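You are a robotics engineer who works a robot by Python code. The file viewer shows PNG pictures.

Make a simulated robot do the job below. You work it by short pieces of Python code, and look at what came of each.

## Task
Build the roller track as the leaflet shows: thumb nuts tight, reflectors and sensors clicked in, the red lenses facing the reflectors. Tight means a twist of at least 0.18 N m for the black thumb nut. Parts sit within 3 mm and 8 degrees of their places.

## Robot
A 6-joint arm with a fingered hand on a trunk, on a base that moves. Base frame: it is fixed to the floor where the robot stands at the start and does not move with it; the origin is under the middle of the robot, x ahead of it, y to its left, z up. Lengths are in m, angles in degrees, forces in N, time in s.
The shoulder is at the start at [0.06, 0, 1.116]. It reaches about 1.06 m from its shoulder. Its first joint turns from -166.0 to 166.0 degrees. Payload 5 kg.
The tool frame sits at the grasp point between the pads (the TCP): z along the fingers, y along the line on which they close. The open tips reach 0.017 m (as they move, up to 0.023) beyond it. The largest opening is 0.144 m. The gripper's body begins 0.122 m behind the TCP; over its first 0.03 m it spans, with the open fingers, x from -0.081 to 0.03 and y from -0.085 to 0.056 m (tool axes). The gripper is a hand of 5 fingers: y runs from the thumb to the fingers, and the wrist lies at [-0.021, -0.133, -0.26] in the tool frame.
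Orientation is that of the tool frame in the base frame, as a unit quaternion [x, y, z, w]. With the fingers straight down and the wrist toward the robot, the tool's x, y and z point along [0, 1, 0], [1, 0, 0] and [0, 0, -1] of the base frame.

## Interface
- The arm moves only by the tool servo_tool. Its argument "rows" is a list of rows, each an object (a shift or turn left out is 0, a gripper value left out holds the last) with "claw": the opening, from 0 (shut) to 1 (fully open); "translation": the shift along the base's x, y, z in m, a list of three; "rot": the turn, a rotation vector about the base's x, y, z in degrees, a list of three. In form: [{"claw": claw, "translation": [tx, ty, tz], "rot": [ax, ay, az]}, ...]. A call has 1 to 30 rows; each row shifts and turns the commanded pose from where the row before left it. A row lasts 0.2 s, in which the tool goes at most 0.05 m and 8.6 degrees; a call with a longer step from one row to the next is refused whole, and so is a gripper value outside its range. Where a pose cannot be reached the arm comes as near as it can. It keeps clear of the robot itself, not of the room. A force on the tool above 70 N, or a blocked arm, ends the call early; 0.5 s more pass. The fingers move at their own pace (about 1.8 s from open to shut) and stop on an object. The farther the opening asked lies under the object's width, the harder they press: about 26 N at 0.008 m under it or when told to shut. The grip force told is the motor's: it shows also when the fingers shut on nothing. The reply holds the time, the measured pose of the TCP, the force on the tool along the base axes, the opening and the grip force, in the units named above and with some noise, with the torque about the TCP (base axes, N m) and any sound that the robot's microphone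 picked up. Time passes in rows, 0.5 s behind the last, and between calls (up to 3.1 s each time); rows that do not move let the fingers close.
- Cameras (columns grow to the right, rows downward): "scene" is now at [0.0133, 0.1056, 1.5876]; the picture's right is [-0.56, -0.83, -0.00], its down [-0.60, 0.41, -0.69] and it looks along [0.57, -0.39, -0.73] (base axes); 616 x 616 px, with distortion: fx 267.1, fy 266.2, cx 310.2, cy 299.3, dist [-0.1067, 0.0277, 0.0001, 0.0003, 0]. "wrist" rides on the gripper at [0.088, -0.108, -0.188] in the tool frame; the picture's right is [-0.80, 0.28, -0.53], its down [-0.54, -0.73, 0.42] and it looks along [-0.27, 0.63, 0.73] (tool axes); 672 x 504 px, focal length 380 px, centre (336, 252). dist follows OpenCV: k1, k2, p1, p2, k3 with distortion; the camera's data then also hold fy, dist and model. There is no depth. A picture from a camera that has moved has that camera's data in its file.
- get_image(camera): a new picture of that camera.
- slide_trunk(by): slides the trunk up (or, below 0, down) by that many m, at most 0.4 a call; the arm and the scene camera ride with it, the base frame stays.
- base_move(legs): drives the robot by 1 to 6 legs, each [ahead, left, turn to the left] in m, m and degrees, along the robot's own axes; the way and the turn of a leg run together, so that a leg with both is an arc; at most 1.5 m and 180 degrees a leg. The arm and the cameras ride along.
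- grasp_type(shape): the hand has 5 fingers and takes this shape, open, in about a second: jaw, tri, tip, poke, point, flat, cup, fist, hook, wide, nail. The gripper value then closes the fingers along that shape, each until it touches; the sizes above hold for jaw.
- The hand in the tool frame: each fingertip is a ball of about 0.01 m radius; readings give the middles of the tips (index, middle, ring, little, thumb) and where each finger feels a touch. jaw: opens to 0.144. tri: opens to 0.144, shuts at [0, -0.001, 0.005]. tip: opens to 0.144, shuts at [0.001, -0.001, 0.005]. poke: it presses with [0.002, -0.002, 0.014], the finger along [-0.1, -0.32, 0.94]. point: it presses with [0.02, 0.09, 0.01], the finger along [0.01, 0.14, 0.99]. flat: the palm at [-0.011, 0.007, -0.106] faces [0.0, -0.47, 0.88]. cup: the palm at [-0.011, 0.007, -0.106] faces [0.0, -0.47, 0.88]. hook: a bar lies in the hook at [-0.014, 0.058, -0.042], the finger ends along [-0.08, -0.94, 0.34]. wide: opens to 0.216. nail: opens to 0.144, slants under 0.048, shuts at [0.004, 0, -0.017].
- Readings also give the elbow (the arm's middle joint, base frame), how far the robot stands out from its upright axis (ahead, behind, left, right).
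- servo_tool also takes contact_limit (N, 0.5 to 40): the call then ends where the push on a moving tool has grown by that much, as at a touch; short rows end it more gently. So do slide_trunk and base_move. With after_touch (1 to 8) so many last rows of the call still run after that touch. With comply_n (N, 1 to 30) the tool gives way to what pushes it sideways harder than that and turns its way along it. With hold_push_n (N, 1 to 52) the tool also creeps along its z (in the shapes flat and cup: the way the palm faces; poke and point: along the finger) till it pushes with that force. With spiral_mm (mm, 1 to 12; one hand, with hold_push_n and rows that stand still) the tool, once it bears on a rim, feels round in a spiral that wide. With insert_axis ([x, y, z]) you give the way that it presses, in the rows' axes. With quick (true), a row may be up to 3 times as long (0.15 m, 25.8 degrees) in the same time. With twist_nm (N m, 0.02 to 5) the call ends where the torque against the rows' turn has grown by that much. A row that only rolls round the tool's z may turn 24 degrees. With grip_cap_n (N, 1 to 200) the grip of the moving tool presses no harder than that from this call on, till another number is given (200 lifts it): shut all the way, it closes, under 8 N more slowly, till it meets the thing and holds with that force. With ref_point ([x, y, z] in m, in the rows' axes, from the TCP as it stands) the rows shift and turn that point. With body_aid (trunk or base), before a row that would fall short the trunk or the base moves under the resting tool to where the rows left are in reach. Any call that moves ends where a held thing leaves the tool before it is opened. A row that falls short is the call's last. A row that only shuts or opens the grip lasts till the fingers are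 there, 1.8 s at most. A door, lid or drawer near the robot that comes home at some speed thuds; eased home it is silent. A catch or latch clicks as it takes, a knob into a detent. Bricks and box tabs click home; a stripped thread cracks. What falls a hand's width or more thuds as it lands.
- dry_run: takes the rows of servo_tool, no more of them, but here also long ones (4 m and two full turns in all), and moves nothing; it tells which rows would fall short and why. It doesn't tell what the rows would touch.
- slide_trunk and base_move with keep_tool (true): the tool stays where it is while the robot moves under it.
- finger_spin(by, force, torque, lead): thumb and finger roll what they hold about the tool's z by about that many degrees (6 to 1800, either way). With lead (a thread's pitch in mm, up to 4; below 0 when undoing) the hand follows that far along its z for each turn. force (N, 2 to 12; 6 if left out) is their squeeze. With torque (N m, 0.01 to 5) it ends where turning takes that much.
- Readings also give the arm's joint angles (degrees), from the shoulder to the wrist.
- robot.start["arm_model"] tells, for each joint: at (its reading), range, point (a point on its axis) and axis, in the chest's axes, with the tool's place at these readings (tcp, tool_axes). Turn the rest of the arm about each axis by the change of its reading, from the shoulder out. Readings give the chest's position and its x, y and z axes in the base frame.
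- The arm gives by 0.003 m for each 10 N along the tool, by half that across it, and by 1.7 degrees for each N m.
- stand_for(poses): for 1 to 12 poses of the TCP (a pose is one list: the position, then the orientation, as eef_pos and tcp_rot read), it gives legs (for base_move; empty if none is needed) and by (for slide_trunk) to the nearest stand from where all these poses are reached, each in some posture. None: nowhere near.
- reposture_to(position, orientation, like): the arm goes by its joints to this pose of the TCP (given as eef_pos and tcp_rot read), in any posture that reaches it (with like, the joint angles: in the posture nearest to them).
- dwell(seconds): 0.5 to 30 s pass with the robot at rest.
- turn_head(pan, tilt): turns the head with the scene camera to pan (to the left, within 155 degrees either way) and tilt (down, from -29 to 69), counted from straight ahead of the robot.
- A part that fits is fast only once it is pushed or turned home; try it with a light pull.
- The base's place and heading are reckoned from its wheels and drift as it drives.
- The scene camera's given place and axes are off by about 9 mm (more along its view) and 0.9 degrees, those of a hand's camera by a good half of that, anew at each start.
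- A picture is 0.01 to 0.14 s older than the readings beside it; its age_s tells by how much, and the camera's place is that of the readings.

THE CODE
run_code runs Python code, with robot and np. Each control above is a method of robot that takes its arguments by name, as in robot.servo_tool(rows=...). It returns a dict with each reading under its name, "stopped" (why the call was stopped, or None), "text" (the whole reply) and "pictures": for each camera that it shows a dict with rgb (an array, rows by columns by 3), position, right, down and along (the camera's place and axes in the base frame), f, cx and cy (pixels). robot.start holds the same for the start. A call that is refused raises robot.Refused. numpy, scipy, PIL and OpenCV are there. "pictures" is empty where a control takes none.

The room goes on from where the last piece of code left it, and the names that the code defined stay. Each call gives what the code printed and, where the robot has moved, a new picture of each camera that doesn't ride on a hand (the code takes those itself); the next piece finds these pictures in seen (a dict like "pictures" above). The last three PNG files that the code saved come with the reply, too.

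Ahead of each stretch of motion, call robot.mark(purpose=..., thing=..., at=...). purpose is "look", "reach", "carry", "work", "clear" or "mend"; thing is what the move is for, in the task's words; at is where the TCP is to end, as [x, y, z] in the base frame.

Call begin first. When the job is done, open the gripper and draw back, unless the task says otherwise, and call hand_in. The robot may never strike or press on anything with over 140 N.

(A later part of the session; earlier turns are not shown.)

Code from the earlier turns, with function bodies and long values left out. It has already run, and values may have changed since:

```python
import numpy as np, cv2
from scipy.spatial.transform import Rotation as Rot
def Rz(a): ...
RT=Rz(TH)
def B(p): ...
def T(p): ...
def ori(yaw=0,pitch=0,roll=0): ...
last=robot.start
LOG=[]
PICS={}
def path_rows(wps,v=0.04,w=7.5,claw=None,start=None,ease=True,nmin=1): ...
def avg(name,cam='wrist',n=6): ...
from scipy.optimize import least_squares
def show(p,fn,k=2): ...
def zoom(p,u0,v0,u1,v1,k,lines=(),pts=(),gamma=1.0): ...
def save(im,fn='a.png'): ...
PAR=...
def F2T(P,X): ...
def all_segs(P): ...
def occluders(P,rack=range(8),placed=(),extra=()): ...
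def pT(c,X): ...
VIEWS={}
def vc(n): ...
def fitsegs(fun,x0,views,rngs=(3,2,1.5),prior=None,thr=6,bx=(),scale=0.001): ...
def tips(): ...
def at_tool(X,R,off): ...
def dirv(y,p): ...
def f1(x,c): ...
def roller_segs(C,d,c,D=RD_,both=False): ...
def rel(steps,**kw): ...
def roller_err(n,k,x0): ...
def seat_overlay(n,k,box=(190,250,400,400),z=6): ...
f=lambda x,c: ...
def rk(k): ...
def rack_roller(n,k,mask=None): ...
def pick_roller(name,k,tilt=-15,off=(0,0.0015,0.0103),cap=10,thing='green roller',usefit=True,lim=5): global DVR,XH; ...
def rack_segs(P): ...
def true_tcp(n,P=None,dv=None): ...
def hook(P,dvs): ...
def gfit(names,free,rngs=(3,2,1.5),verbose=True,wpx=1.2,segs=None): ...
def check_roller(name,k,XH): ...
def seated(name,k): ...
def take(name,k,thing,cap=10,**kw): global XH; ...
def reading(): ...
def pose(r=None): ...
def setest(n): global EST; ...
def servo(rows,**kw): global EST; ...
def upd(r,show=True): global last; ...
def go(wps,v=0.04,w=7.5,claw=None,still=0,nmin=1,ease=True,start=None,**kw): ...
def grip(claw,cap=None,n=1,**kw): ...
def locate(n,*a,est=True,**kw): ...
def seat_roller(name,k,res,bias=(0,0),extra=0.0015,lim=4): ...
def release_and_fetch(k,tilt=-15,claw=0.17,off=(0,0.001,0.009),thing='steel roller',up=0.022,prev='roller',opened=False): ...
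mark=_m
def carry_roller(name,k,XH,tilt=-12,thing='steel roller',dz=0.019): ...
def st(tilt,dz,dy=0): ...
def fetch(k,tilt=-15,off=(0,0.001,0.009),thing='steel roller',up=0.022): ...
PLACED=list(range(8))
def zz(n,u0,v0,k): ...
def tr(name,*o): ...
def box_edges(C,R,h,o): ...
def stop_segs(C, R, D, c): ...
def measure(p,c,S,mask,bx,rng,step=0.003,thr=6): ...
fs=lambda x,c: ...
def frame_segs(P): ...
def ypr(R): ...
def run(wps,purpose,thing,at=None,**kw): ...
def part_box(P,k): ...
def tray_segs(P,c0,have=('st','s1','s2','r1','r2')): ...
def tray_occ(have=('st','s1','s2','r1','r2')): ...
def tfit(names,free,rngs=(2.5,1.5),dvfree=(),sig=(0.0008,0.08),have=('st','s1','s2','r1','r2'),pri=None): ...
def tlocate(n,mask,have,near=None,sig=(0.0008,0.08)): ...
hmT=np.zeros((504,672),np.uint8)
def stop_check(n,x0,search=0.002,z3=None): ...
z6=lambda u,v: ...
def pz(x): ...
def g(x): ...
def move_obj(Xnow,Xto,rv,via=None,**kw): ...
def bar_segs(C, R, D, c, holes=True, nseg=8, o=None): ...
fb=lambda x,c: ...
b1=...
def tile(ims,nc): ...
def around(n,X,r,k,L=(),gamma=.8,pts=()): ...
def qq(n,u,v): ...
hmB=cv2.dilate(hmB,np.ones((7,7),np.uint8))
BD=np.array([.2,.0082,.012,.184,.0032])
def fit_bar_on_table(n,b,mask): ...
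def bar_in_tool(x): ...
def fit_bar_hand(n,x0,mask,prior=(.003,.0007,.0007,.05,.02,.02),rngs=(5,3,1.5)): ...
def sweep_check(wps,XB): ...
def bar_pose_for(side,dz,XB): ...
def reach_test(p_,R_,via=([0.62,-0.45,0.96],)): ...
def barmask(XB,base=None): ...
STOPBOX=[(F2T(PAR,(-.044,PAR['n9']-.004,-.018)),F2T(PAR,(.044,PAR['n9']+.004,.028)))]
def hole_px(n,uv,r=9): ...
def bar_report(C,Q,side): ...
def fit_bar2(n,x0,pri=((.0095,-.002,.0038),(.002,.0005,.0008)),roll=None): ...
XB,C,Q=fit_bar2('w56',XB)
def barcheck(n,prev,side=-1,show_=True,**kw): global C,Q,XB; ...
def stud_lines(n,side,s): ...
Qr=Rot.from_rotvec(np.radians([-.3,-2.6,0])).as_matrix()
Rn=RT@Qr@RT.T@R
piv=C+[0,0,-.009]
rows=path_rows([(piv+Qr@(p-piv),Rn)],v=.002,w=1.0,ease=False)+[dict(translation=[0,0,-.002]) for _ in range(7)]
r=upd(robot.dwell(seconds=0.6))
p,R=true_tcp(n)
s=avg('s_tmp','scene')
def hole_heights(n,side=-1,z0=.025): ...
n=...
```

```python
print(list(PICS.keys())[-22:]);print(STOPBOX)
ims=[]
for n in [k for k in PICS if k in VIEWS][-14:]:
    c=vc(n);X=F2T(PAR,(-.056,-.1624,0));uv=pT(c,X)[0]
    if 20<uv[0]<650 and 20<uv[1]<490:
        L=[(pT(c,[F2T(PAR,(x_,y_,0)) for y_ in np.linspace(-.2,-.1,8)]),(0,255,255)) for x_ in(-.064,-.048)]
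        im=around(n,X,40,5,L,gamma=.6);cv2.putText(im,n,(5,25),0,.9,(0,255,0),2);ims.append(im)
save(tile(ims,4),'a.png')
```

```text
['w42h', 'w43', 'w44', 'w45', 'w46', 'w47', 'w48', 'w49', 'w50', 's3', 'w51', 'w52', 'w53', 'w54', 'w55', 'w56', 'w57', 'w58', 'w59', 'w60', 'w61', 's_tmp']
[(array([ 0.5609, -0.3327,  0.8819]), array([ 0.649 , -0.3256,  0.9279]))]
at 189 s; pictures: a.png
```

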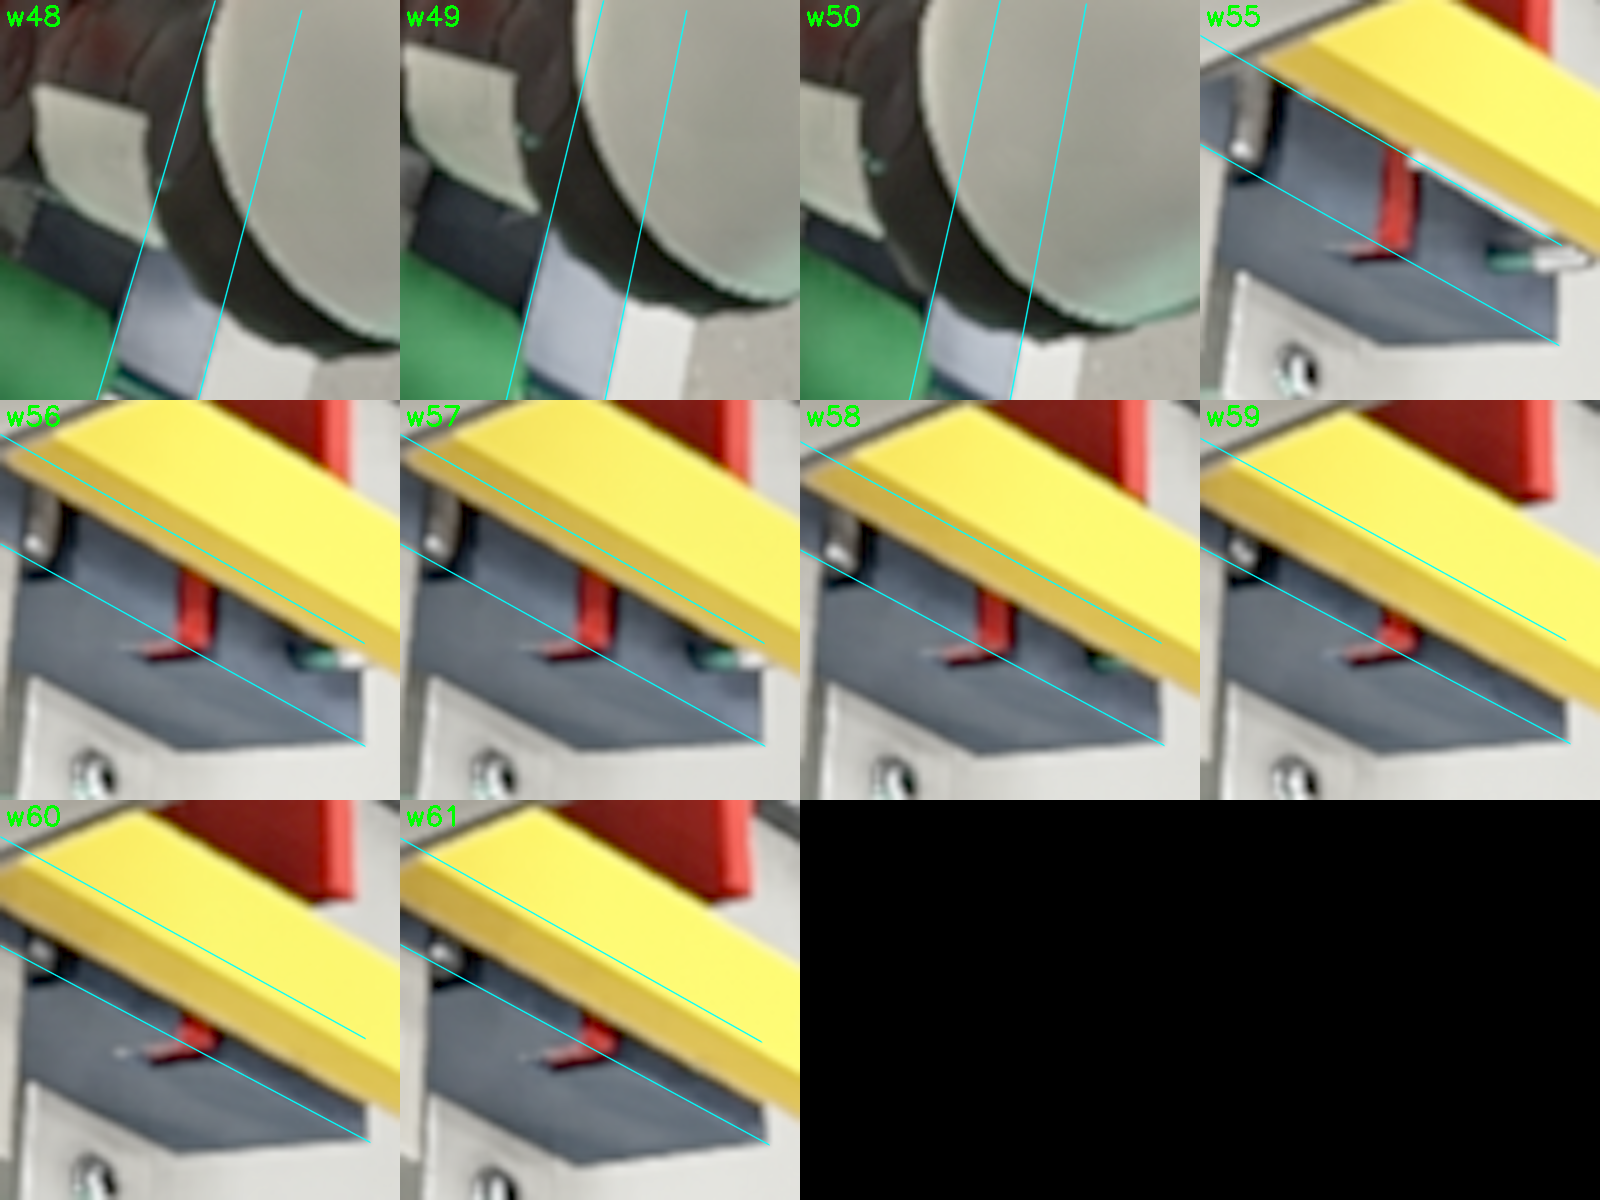

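```python
rows=[dict(translation=list(B([-.0002,-.0006,0.0003]))),dict(translation=[0,0,0])]+[dict(translation=[0,0,-.002]) for _ in range(7)]
r=servo(rows,contact_limit=6,grip_cap_n=6)
out=barcheck('w62','w61');hole_heights('w62')
```

```text
t=191.9 T=[ 0.5521 -0.1759  0.9207] ypr=[-1.38 -5.85 -0.28] F=[-0.4 -0.1 -0.7] tq=[-0.04 -0.    0.01] w=0.0113 gf=5.9 stop=stopped in row 9: the force on the tool changed by as much as was asked; the commanded pose now lies on the row's line, as far along as the tool got
    touch: [[0.0124, 0.0061, 0.0067], [-0.0104, 0.0078, 0.0088], -, -, [0.0004, -0.0089, 0.0053]]
w62 dv mm [ 0.7 -0.4  0.7] deg [ 0.13  0.18 -0.04] res 0.24 208
w62 bar in tool [ 0.0097 -0.0031  0.0039] [ 5.94  0.11 -1.07] 0.62 213
holes [ 11.45 151.79 514.45 438.98] bar in tool [ 0.0097 -0.0021  0.0039] [ 4.14  0.11 -1.07] [ 0.  -0.   0.  -0.   0.1 -0.2  0.2 -0.   0.  -0.4]
hole bottom - stud top mm [ -0.1  -0.1 -15.4]
hole bottom - stud top mm [  1.   -0.1 -14.6]
rot [-0.13 -1.52  0.18]
w62 [(np.float64(4.0), array([-0.43,  0.05])), (np.float64(5.2), array([-0.19, -0.89]))]
at 192 s; pictures: scene, a.png
```

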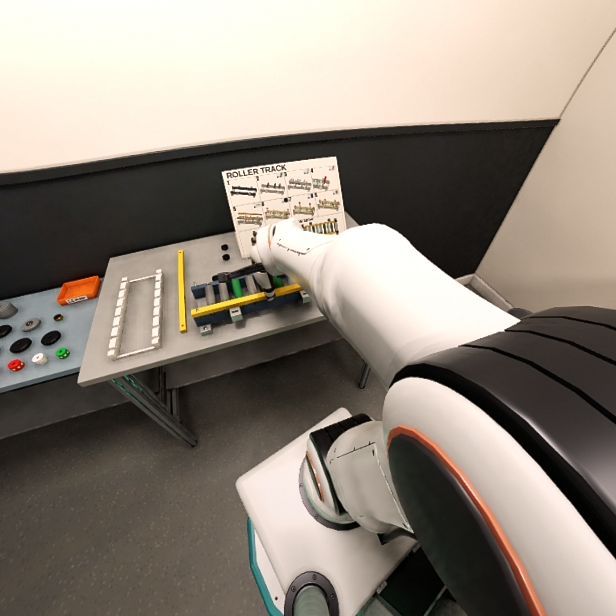

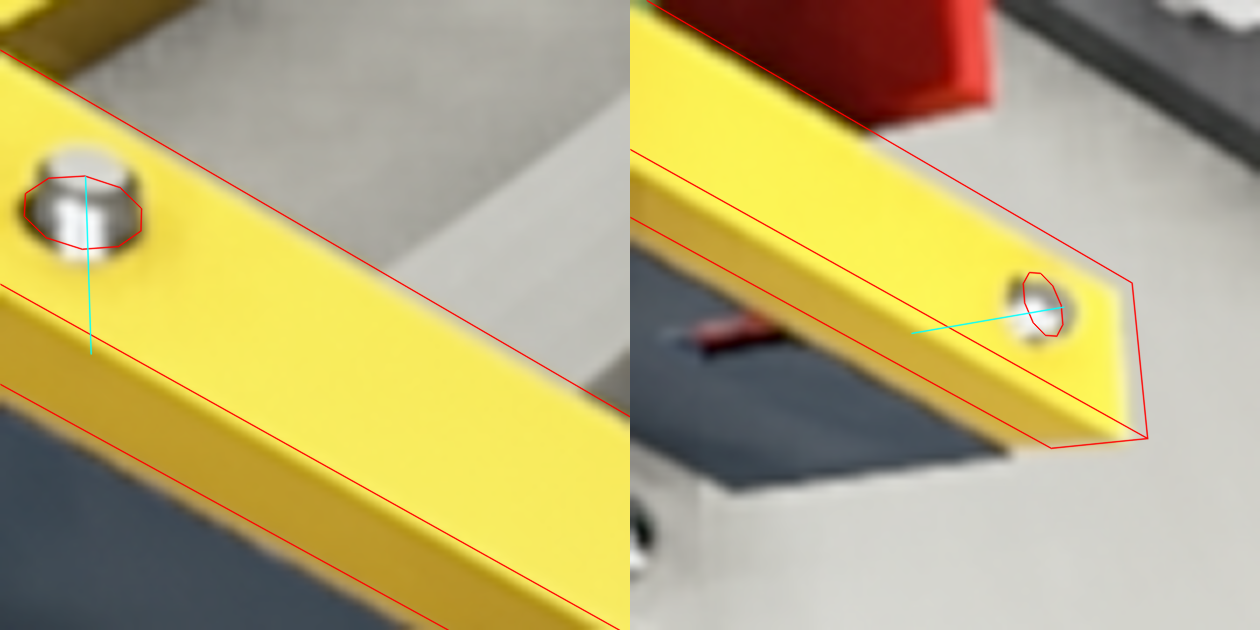

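```python
p,R=pose();p=T(p)
mark('clear','yellow bar',p+[0,0,.035])
r=servo([dict(claw=0.2,translation=[0,0,.0008]),dict(translation=[0,0,.001]),dict(translation=[0,0,.006]),dict(translation=[0,0,.014]),dict(translation=[0,0,.014])])
avg('w63');show(PICS['w63'],'a.png')
print(b1)
Rb1=ori(90-0.48,2,0);Pb1=at_tool([0.7555,0.0746,0.8543],Rb1,[-.009,-.001,.004]);print(Pb1)
wps=[(Pb1+[-.12,-.14,.115],ori(40,0,0)),(Pb1+[-.02,-.02,.07],ori(85,2,0)),(Pb1+[0,0,.03],Rb1)]
print(robot.dry_run(rows=path_rows(wps))['text'])
```

```text
t=194.4 T=[ 0.5509 -0.1753  0.956 ] ypr=[-1.68 -5.99 -0.23] F=[-0.4 -0.  -0.5] tq=[ 0.01 -0.01  0.  ] w=0.0274 gf=0.0 stop=None
[ 0.7555  0.0746  0.8543 -0.0048  0.2     0.0083  0.0114  0.1842  0.0031]
[0.7465 0.0758 0.8583]
every row is in reach
fingertips at the last pose, as now bent (base frame): [[0.735, -0.081, 0.88], [0.759, -0.087, 0.88], [0.773, -0.124, 0.965], [0.788, -0.129, 0.975], [0.735, -0.133, 0.884]]
at 194 s; pictures: scene, a.png
```

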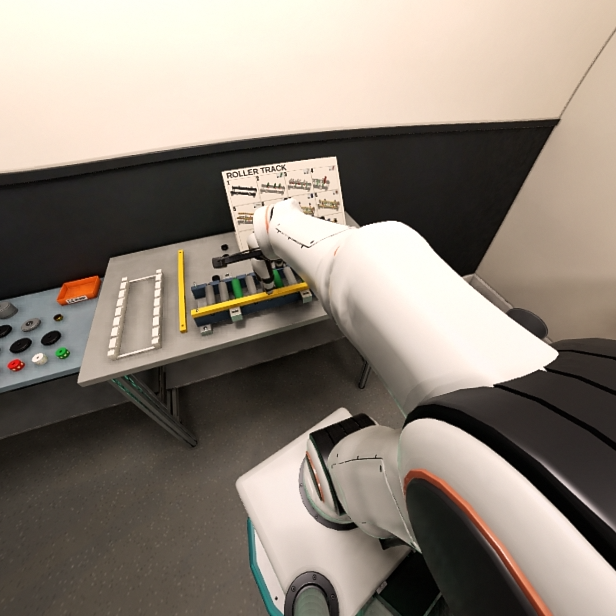

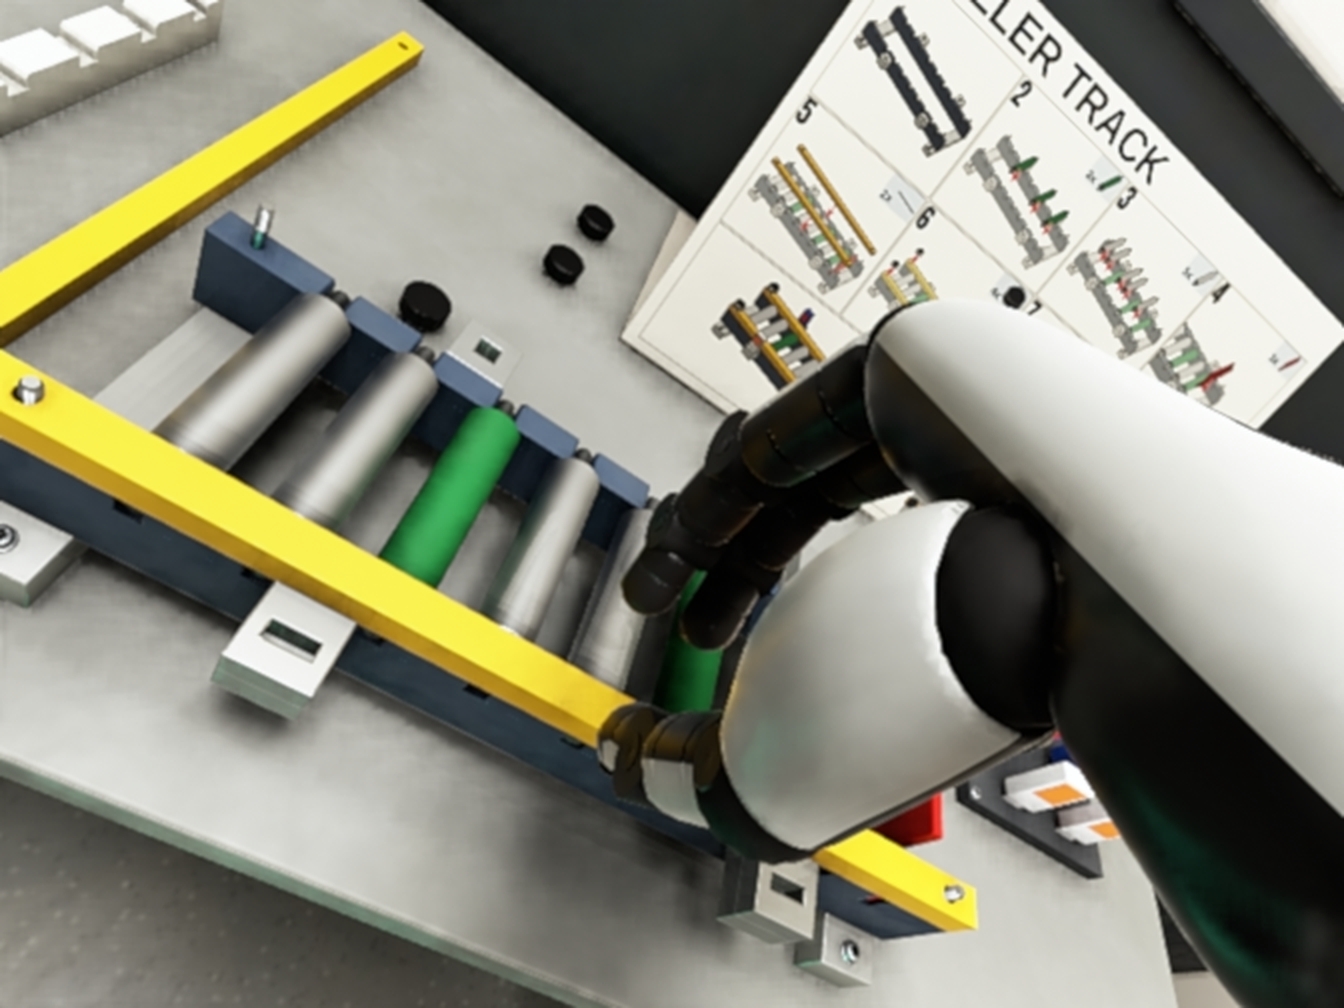

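```python
BARS=[-1]
def barbox(side):
    o=[]
    for y0 in np.arange(-.2,.2,.1):
        c_=F2T(PAR,(side*.056,y0+.05,.005));h=np.array([.0072,.0495,.006]);o.append((c_-h,c_+h))
    return o
def EXTRA(): return list(STOPBOX)+[b_ for s in BARS for b_ in barbox(s)]
def segs2(P):
    L=[]
    for side in BARS:
        ys=np.linspace(-.2,.2,9)
        for a,b in zip(ys[:-1],ys[1:]):
            for e in(-1,1): L.append(F2T(P,[(side*.056+e*.0082,a,.012),(side*.056+e*.0082,b,.012)]))
        for e in(-1,1): L.append(F2T(P,[(side*.056-.008,e*.2,.012),(side*.056+.008,e*.2,.012)]))
    return np.vstack([all_segs(P),np.array(L)])
locate('w63',hmT,VIEWS['w62']['dv'],rack=[],placed=PLACED,extra=EXTRA(),search=0.003)
f=lambda x,c:bar_segs(F2T(PAR,(-.056+x[0],x[1],.012+x[2])),Rz(PAR['fa']+90)@Rot.from_rotvec([0,x[3],0]).as_matrix(),BD,c,holes=False)
x,e,m,Ms=fitsegs(f,[0,0,0,0],[('w63',hmT)],rngs=(3,2,1.2),prior=[.0003,.0003,.003,.01]);print(x*1000,e,m)
c=vc('w63');L=[pT(c,s) for s in f(np.zeros(4),c)]
x1=fit_bar_on_table('w63',b1,hmT|barmask(XB,hmT*0))
save(zoom(PICS['w63'],0,0,560,504,2,L+[pT(c,s) for s in bar_segs(np.array([x1[0],x1[1],.8543]),Rz(x1[2]*100),BD,c)],gamma=.8),'a.png')
```

```text
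w63 dv mm [ 2.1 -1.   1.5] deg [0.2  0.35 0.17] res 0.26 355
[ 0.0229  0.0635  1.7377 -4.4998] 0.22066487678888097 229
bar [ 0.7531  0.0744 -0.0061] 0.18 279
at 194 s; pictures: a.png
```

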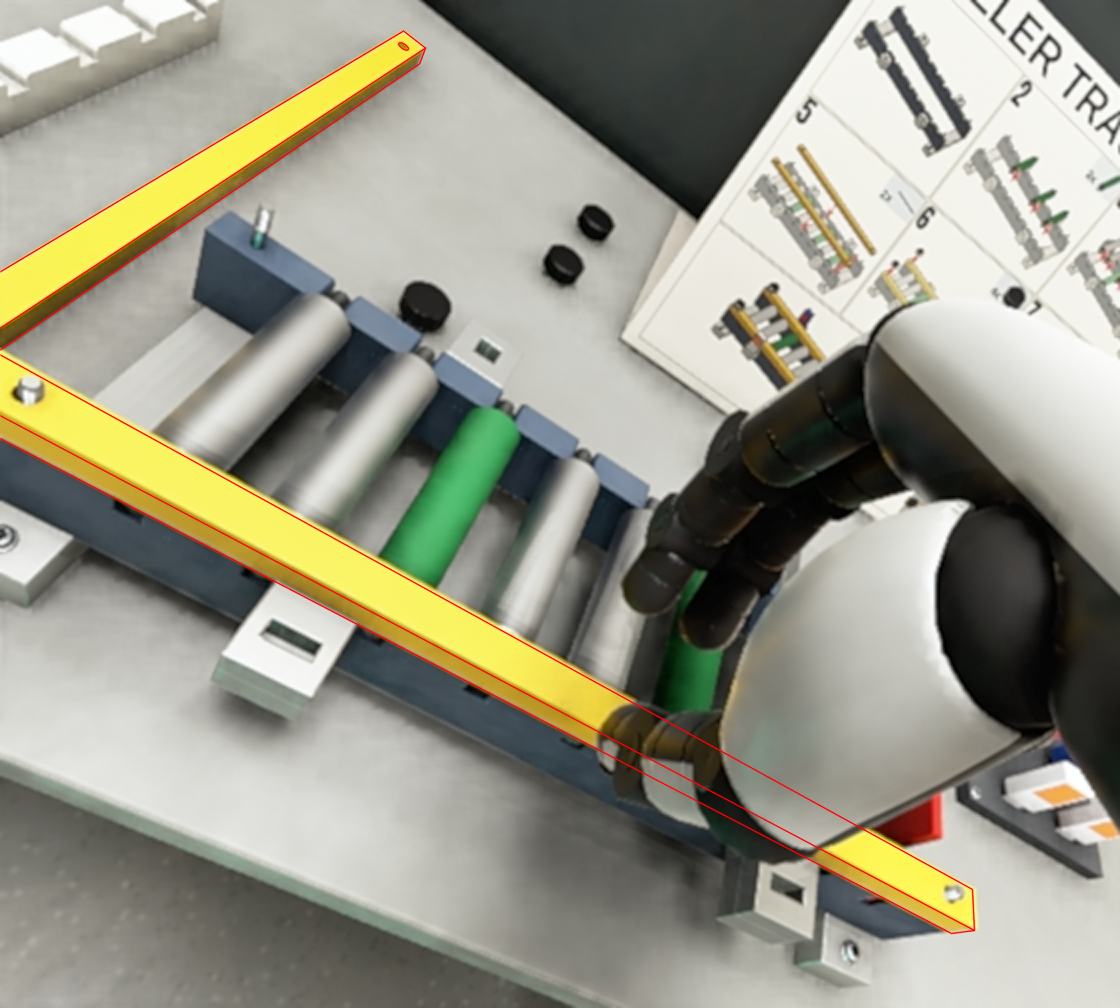

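```python
n='w63'
save(tile([around(n,F2T(PAR,(-.056,y_,.006)),36,8,L+stud_lines(n,-1,1)+stud_lines(n,-1,-1)+[(pT(c,s),(0,255,255)) for s in frame_segs(PAR)] if k else (),gamma=.6) for k in(0,1) for y_ in(.184,.09,-.18)],3),'a.png')
```

```text
at 194 s; pictures: a.png
```

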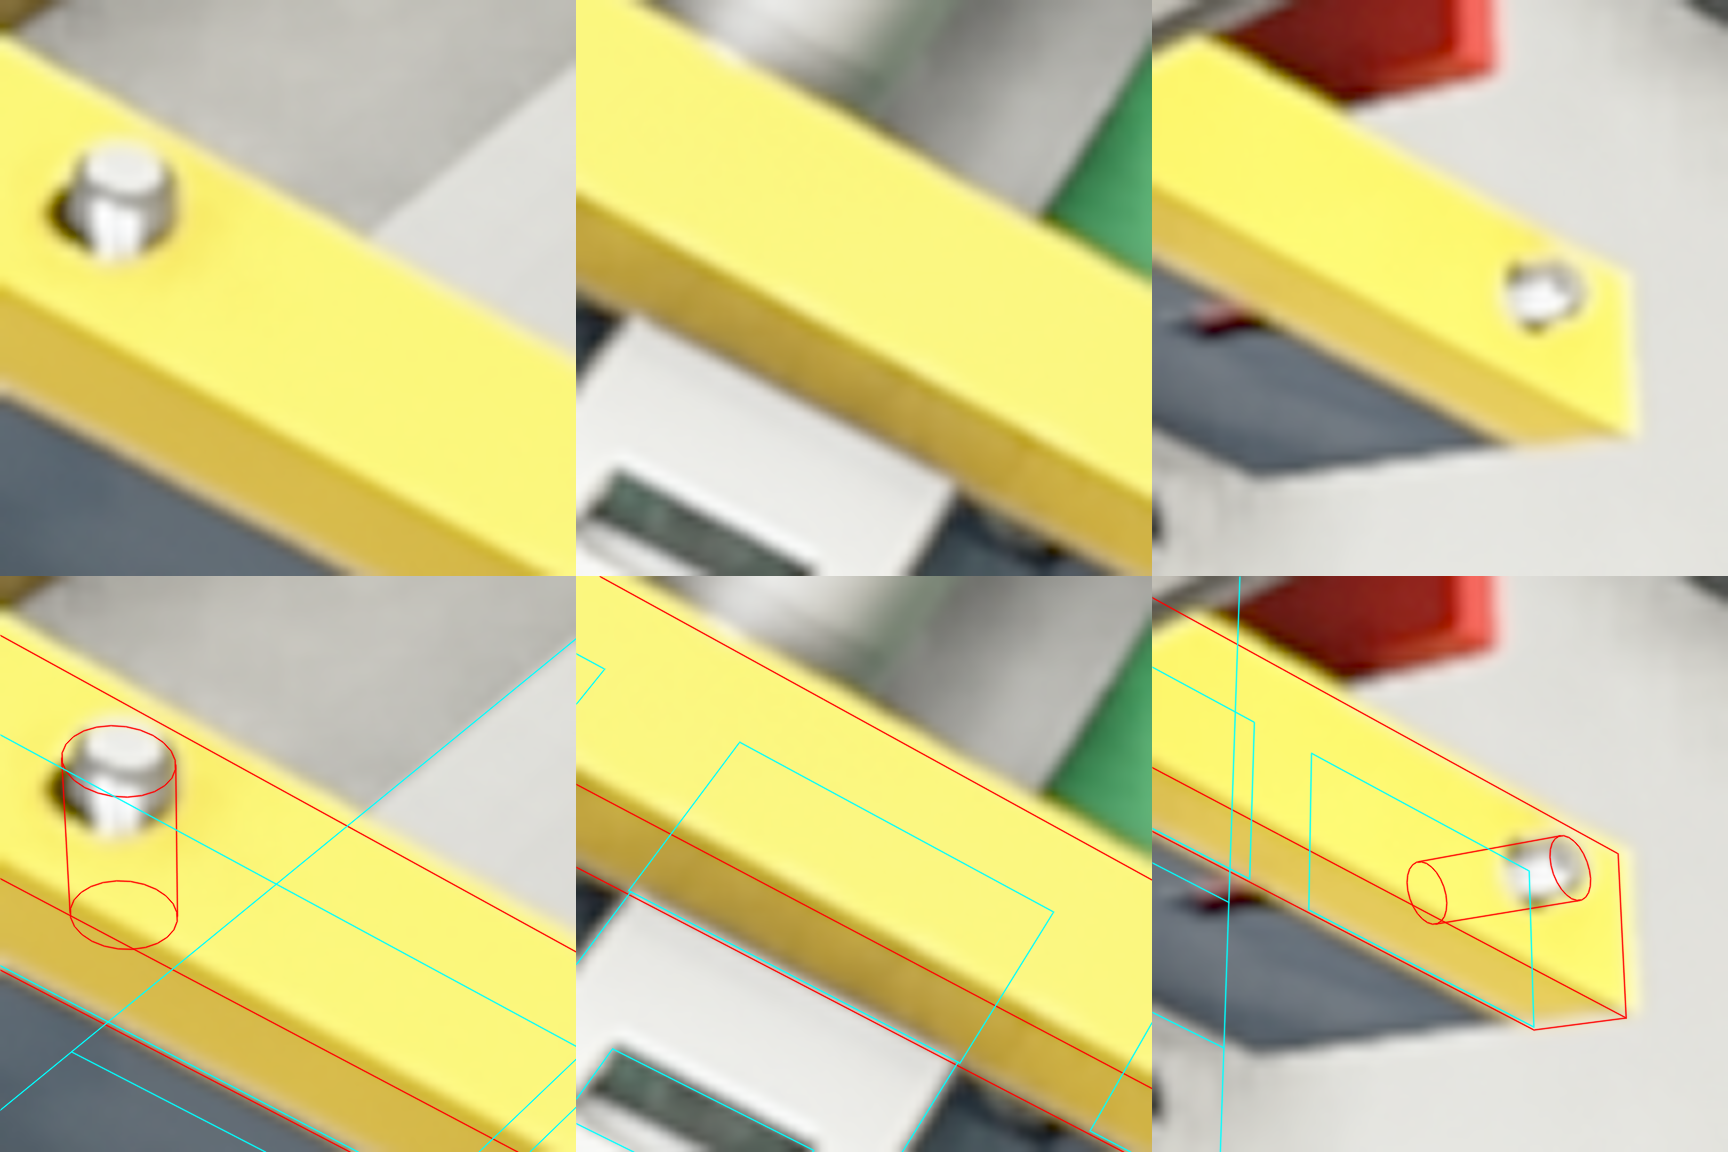

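```python
f=lambda x,c:bar_segs(F2T(PAR,(-.056+x[0],x[1],x[2])),Rz(PAR['fa']+90+x[5]*100)@Rot.from_rotvec([0,x[3],0]).as_matrix(),[.2,x[6],x[4],.184,.0032],c,holes=False)
for n in('w63',):
    x,e,m,Ms=fitsegs(f,[0,0,.0135,0,.0135,0,.0082],[(n,hmT)],rngs=(2,1.5,1.2),prior=[.0003,.0003,.003,.003,.003,.0005,.001]);print(n,x*1000,e,m)
# bar 1 on the bench from all located views
vs=[]
for n in VIEWS:
    if not n.startswith('w') or 'M' not in VIEWS[n]: continue
    uv=pT(vc(n),[[.7555,.0746,.854]])[0]
    if 30<uv[0]<640 and 10<uv[1]<480 and VIEWS[n]['mask'][int(uv[1]),int(uv[0])]==0: vs.append(n)
print(vs)
f1=lambda x,c:bar_segs(np.array([x[0],x[1],x[2]]),Rz(x[3]*100),[.2,x[5],x[4],.184,.0032],c,holes=False)
x,e,m,Ms=fitsegs(f1,[.754,.0745,.8543,-.005,.012,.0082],[(n,VIEWS[n]['mask']) for n in vs],rngs=(2.5,1.5,1.2),bx=occluders(PAR,[],PLACED));print(x,e,m)
```

```text
w63 [ 0.2315  0.1037 13.5763 -2.9624 14.0351 -0.0304  8.2619] 0.08765349173139124 249
['w0', 'w4', 'w33', 'w33g', 'w33h', 'w34', 'w35', 'w35g', 'w35h', 'w55', 'w56', 'w57', 'w58', 'w59', 'w60', 'w61', 'w62', 'w63']
[ 0.7549  0.0744  0.8544 -0.0053  0.0128  0.0083] 0.1181678548525076 3300
at 194 s; pictures: none, as the robot has not moved
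```

```python
BH=0.0137;BD=np.array(BD,float);BD[2]=BH
def fit_bar2(n,x0,pri=((.0095,-.002,.0038),(.002,.0005,.0008)),roll=None):
    p,R=true_tcp(n);c=vc(n);C,Q=bar_in_tool(x0)
    H=[hole_px(n,pT(c,p+R@(C+Q@[s*.184,0,0]))[0],r_) for s,r_ in((1,11),(-1,7))]
    def g(x):
        C,Q=bar_in_tool(x);uv=pT(c,[p+R@(C+Q@[s*.184,0,0]) for s in(1,-1)])
        return np.r_[((uv-H)/.25).ravel(),(x[:3]-pri[0])/pri[1],(x[3]-x0[3])/.001,x[4:]/.05]
    r=least_squares(g,x0,x_scale=.001);x=r.x
    xe,_,_,_=fit_bar_hand(n,x,hmB,prior=(1e-5,.0003,1e-5,.05,1e-5,1e-5),rngs=(2,1.5));x[3]=xe[3] if roll is None else np.radians(roll)
    print('holes',np.round(H,2).ravel(),'bar in tool',x[:3],np.degrees(x[3:]).round(2),r.fun.round(1));C,Q=bar_in_tool(x)
    return x,p+R@C,R@Q
def bar_report(C,Q,side):
    out=[]
    for s in(1,-1):
        e=(C+Q@[s*.184,0,-BH]-F2T(PAR,(side*.056,s*.184*np.sign(Q[1,0]),.0197)))@Rz(PAR['fa']);out.append(e);print('hole bottom - stud top mm',(e*1000).round(1))
    print('rot',np.degrees(Rot.from_matrix(Q@Rz(PAR['fa']+90).T).as_rotvec()).round(2));return out
for n in('w58','w59','w61'):
    xx,CC,QQ=fit_bar2(n,np.r_[.009,-.002,.0041,np.radians([4,-.2,-1])]);bar_report(CC,QQ,-1)
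def barbox(side):
    o=[]
    for y0 in np.arange(-.2,.2,.1):
        c_=F2T(PAR,(side*.056,y0+.05,.006));h=np.array([.0072,.0495,.007]);o.append((c_-h,c_+h))
    return o
def segs2(P):
    L=[]
    for side in BARS:
        ys=np.linspace(-.2,.2,9)
        for a,b in zip(ys[:-1],ys[1:]):
            for e in(-1,1): L.append(F2T(P,[(side*.056+e*.0082,a,BH),(side*.056+e*.0082,b,BH)]))
        for e in(-1,1): L.append(F2T(P,[(side*.056-.008,e*.2,BH),(side*.056+.008,e*.2,BH)]))
    return np.vstack([all_segs(P),np.array(L)])
locate('w63',hmT,VIEWS['w63']['dv'],rack=[],placed=PLACED,extra=EXTRA(),search=0,segs=segs2,rngs=(2,1.5))
Rb1=ori(90-0.53,2,0);Pb1=at_tool([0.7549,0.0744,0.8543],Rb1,[-.009,-.0015,.004]);print(Pb1)
wps=[(Pb1+[-.12,-.14,.115],ori(40,0,0)),(Pb1+[-.02,-.02,.07],ori(85,2,0)),(Pb1+[0,0,.03],Rb1)]
r=run(wps,'reach','yellow bar',Pb1,still=1)
avg('w64');show(PICS['w64'],'a.png')
```

```text
w58 bar in tool [ 0.0089 -0.0022  0.0042] [ 2.89 -0.07 -0.82] 0.13 244
holes [ 14.37 153.02 515.6  440.46] bar in tool [ 0.0089 -0.0022  0.0042] [ 2.89 -0.07 -0.82] [ 0.  -0.1  0.1 -0.1 -0.3 -0.3  0.5 -0.  -0.  -0.3]
hole bottom - stud top mm [-0.5 -0.3  0.9]
hole bottom - stud top mm [ 1.1 -0.2 -2.4]
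rot [ 0.5  -0.26  0.26]
w59 bar in tool [ 0.0091 -0.0022  0.0042] [ 3.75 -0.27 -1.24] 0.13 242
holes [ 11.95 155.26 516.09 438.56] bar in tool [ 0.0091 -0.0022  0.0042] [ 3.75 -0.27 -1.24] [ 0.  -0.1  0.1 -0.1 -0.2 -0.4  0.5 -0.  -0.1 -0.4]
hole bottom - stud top mm [-0.2  0.  -6.9]
hole bottom - stud top mm [ 0.9  0.  -8.6]
rot [0.26 0.68 0.17]
w61 bar in tool [ 0.0084 -0.0022  0.0043] [ 3.87  0.6  -1.06] 0.14 244
holes [ 13.97 151.91 513.38 439.86] bar in tool [ 0.0084 -0.0021  0.0043] [ 3.87  0.6  -1.06] [-0.  -0.1  0.1 -0.  -0.5 -0.2  0.6 -0.   0.2 -0.4]
hole bottom - stud top mm [-0.6 -0.1 -7.1]
hole bottom - stud top mm [  0.8  -0.1 -10. ]
rot [ 0.43 -1.77  0.2 ]
w63 dv mm [ 1.4 -0.7  1.2] deg [0.11 0.23 0.2 ] res 0.23 518
[0.7459 0.0761 0.8582]
t=198.5 T=[0.7452 0.0764 0.8857] ypr=[89.45  1.55  0.2 ] F=[ 0.1 -0.6  0.4] tq=[ 0.01 -0.02  0.  ] w=0.0274 gf=0.0 stop=None
at 199 s; pictures: scene, a.png
```

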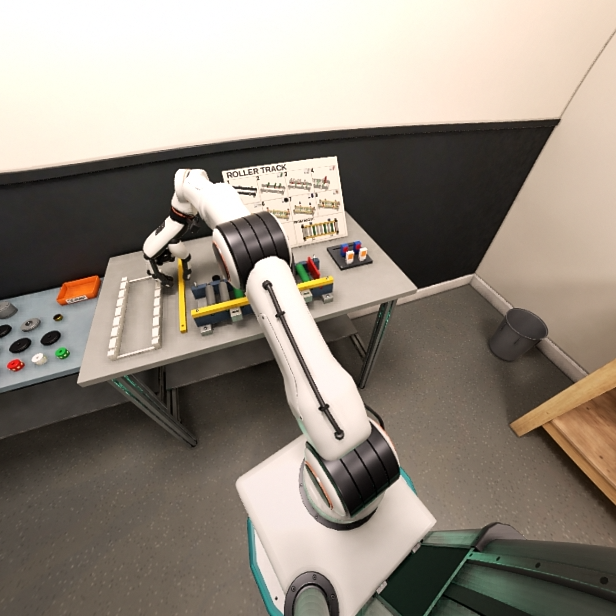

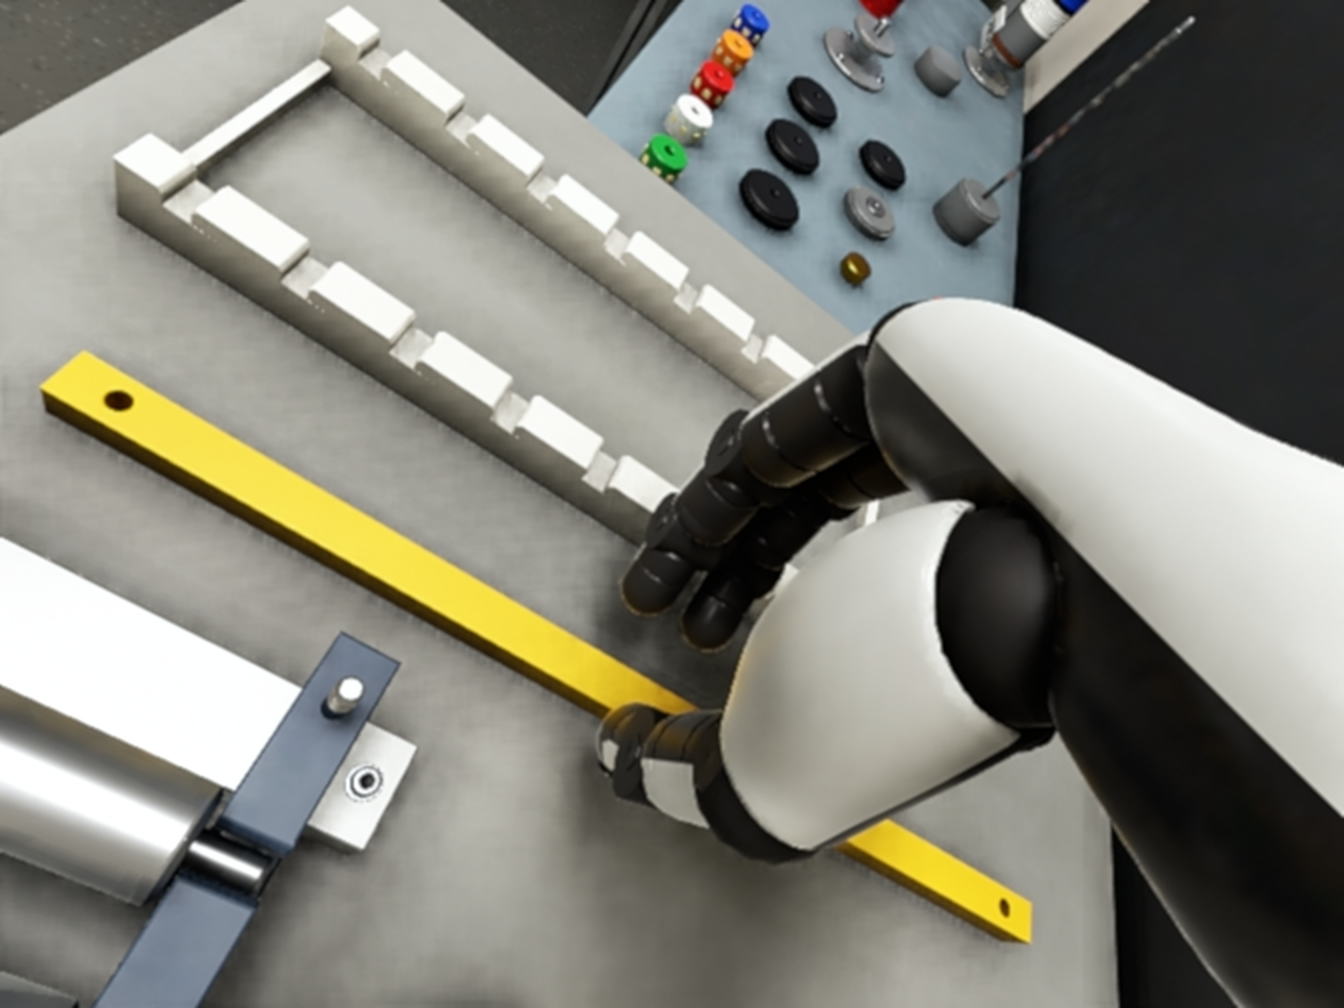

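```python
locate('w64',hmT,[.0005,-.0005,.0005,0,0,0],rack=[],placed=PLACED,extra=EXTRA(),search=0.003,segs=segs2)
x1=fit_bar_on_table('w64',np.r_[.7549,.0744,.8543,-.0053],hmT)
Rb1=ori(90+x1[2]*100,2,0);Pb1=at_tool([x1[0],x1[1],0.8543],Rb1,[-.009,-.0015,.004]);print(Pb1,T(pose()[0]),ypr(pose()[1]))
assert np.linalg.norm((Pb1-T(pose()[0]))[:2])<.005
r=go([(Pb1+[0,0,.008],Rb1)],v=.012)
r=servo([dict(translation=[0,0,-.002]) for _ in range(6)],contact_limit=3)
```

```text
w64 dv mm [0.3 1.  0.7] deg [-0.11  0.02  0.03] res 0.15 352
bar [ 0.7554  0.0747 -0.0056] 0.21 285
[0.7464 0.0764 0.8582] [0.7454 0.077  0.8862] [89.4793  1.6567  0.2199]
t=199.4 T=[0.7463 0.0764 0.8686] ypr=[89.42  1.79 -0.18] F=[ 0.9 -0.3  0.1] tq=[0.02 0.03 0.02] w=0.0274 gf=0.0 stop=None
t=201.3 T=[0.7462 0.0753 0.8587] ypr=[89.4   1.77 -0.2 ] F=[-0.2 -0.9  0.5] tq=[0.01 0.04 0.04] w=0.0284 gf=0.1 stop=stopped in row 6: the force on the tool changed by as much as was asked; the commanded pose now lies on the row's line, as far along as the tool got
    touch: [[0.0186, 0.0247, 0.0169], -, -, -, -]
at 201 s; pictures: scene, a.png
```

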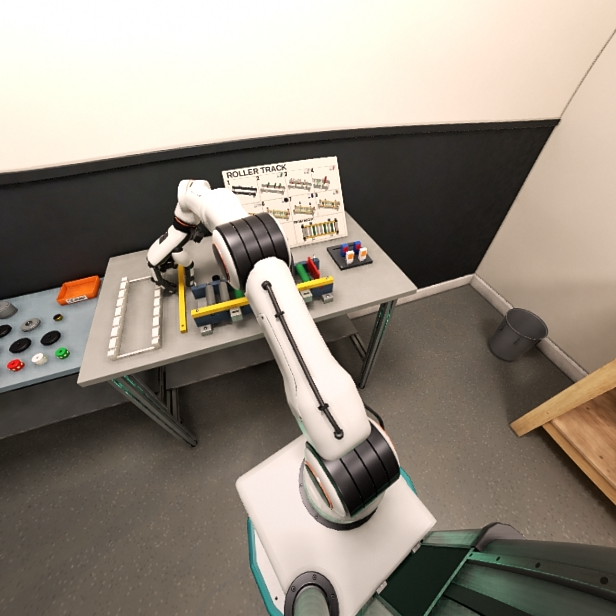

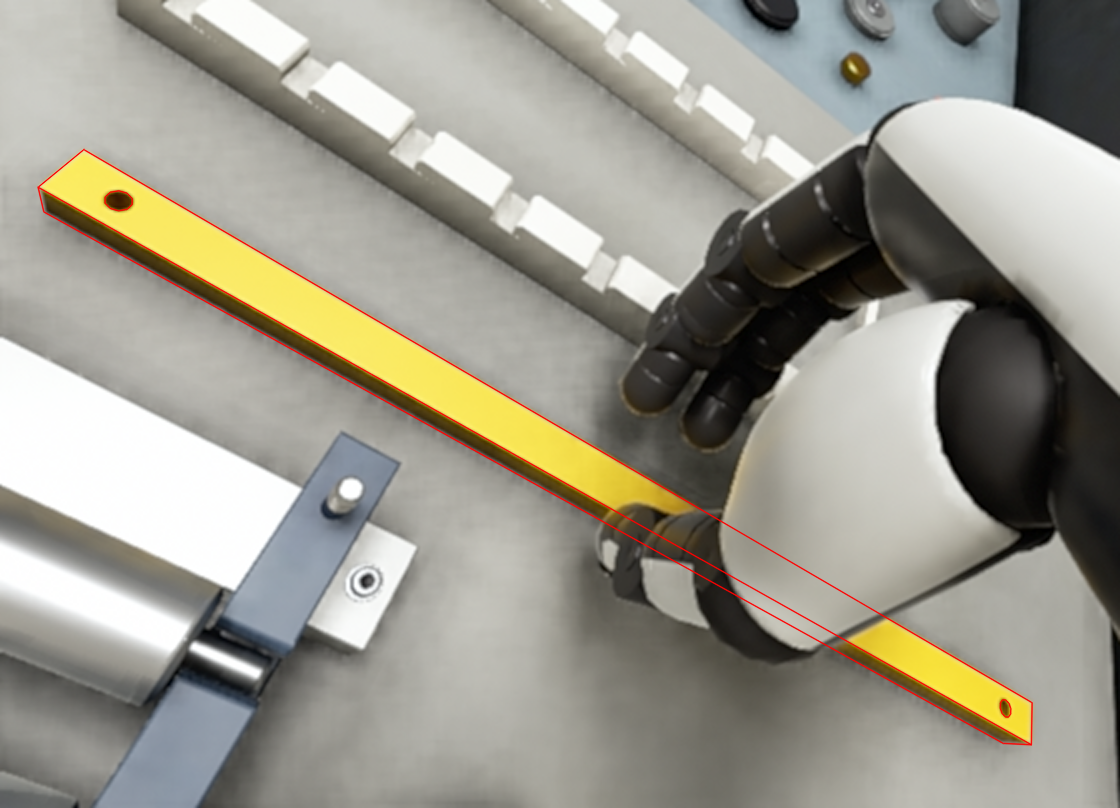

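```python
r=grip(0,18)
mark('carry','yellow bar',F2T(PAR,(.056,.009,BH+.004)))
r=servo([dict(translation=[0,0,z]) for z in(.002,.004,.007,.009)])
avg('w65');locate('w65',barmask(np.r_[-.009,-.002,.004,0,0,0]),VIEWS['w64']['dv'],rack=[],placed=PLACED,extra=EXTRA(),search=0.003,segs=segs2)
PRI=((-.009,-.002,.0038),(.002,.0005,.0008))
x0=np.r_[-.009,-.002,.004,np.radians([2,0,0])]
x0,_,_,_=fit_bar_hand('w65',x0,hmB)
XB,C,Q=fit_bar2('w65',x0,pri=PRI)
c=vc('w65');save(zoom(PICS['w65'],0,0,672,504,2,[pT(c,s) for s in bar_segs(C,Q,BD,c)]),'a.png')
Pt,Rt=bar_pose_for(1,.0197+.0017+.012,XB);print(Pt,ypr(Rt))
p=T(pose()[0])
wps=[(p+[-.005,0,.085],pose()[1]),(np.array([.70,-.03,1.0]),ori(55,0,0)),(Pt+[0,.02,.04],ori(8,0,0)),(Pt,Rt)]
sweep_check(wps,XB);print(robot.dry_run(rows=path_rows(wps))['text'])
```

```text
t=202.8 T=[0.7468 0.0749 0.8584] ypr=[89.41  1.8  -0.27] F=[0.9 0.3 0.7] tq=[ 0.02 -0.04  0.01] w=0.011 gf=17.8 stop=None
    mean force: [-0.02, 0.14, 0.42] | touch: [[0.0122, 0.0076, 0.0047], [-0.0123, 0.008, 0.0058], -, -, [0.0003, -0.0085, 0.0039]]
t=204.2 T=[0.7451 0.0753 0.8816] ypr=[89.39  2.2  -0.03] F=[-0.9  0.2 -1.4] tq=[-0.01  0.01  0.01] w=0.0108 gf=17.9 stop=None
    touch: [[0.0115, 0.0079, 0.0049], [-0.0118, 0.0085, 0.006], -, -, [0.0004, -0.008, 0.0038]]
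w65 dv mm [0.7 0.8 2.5] deg [-0.63  0.11  0.22] res 0.18 363
w65 bar in tool [-0.0098 -0.0013  0.0029] [0.79 1.13 0.38] 0.08 237
w65 bar in tool [-0.0106 -0.0012  0.0031] [ 0.87  2.38 -0.31] 0.11 256
holes [ 57.69 163.02 524.74 451.65] bar in tool [-0.0106 -0.0012  0.0031] [ 0.87  2.38 -0.31] [-0.2  0.1 -0.1  0.3 -0.8  1.5 -0.9 -0.   0.8 -0.1]
[ 0.6639 -0.1566  0.948 ] [-0.85   -0.8728 -2.3763]
16 [(9.0, 0.633, 0.884, 0.48), (9.0, 0.633, 0.928, 0.48), (9.0, 0.623, 0.948, 0.48), (9.0, 0.582, 0.96, 0.49), (9.0, 0.532, 0.968, 0.48), (9.0, 0.478, 0.974, 0.48), (0.02, 9.0, 0.977, 0.48), (0.04, 9.0, 0.977, 0.48), (0.061, 9.0, 0.976, 0.49), (0.084, 9.0, 0.975, 0.5), (0.108, 9.0, 0.973, 0.51), (0.133, 9.0, 0.971, 0.51), (0.156, 9.0, 0.968, 0.52), (0.179, 9.0, 0.964, 0.52), (0.186, 9.0, 0.945, 0.52), (0.187, 9.0, 0.933, 0.51)]
every row is in reach
fingertips at the last pose, as now bent (base frame): [[0.626, -0.305, 0.94], [0.619, -0.329, 0.94], [0.59, -0.339, 1.039], [0.584, -0.355, 1.047], [0.592, -0.308, 0.941]]
at 204 s; pictures: scene, a.png
```

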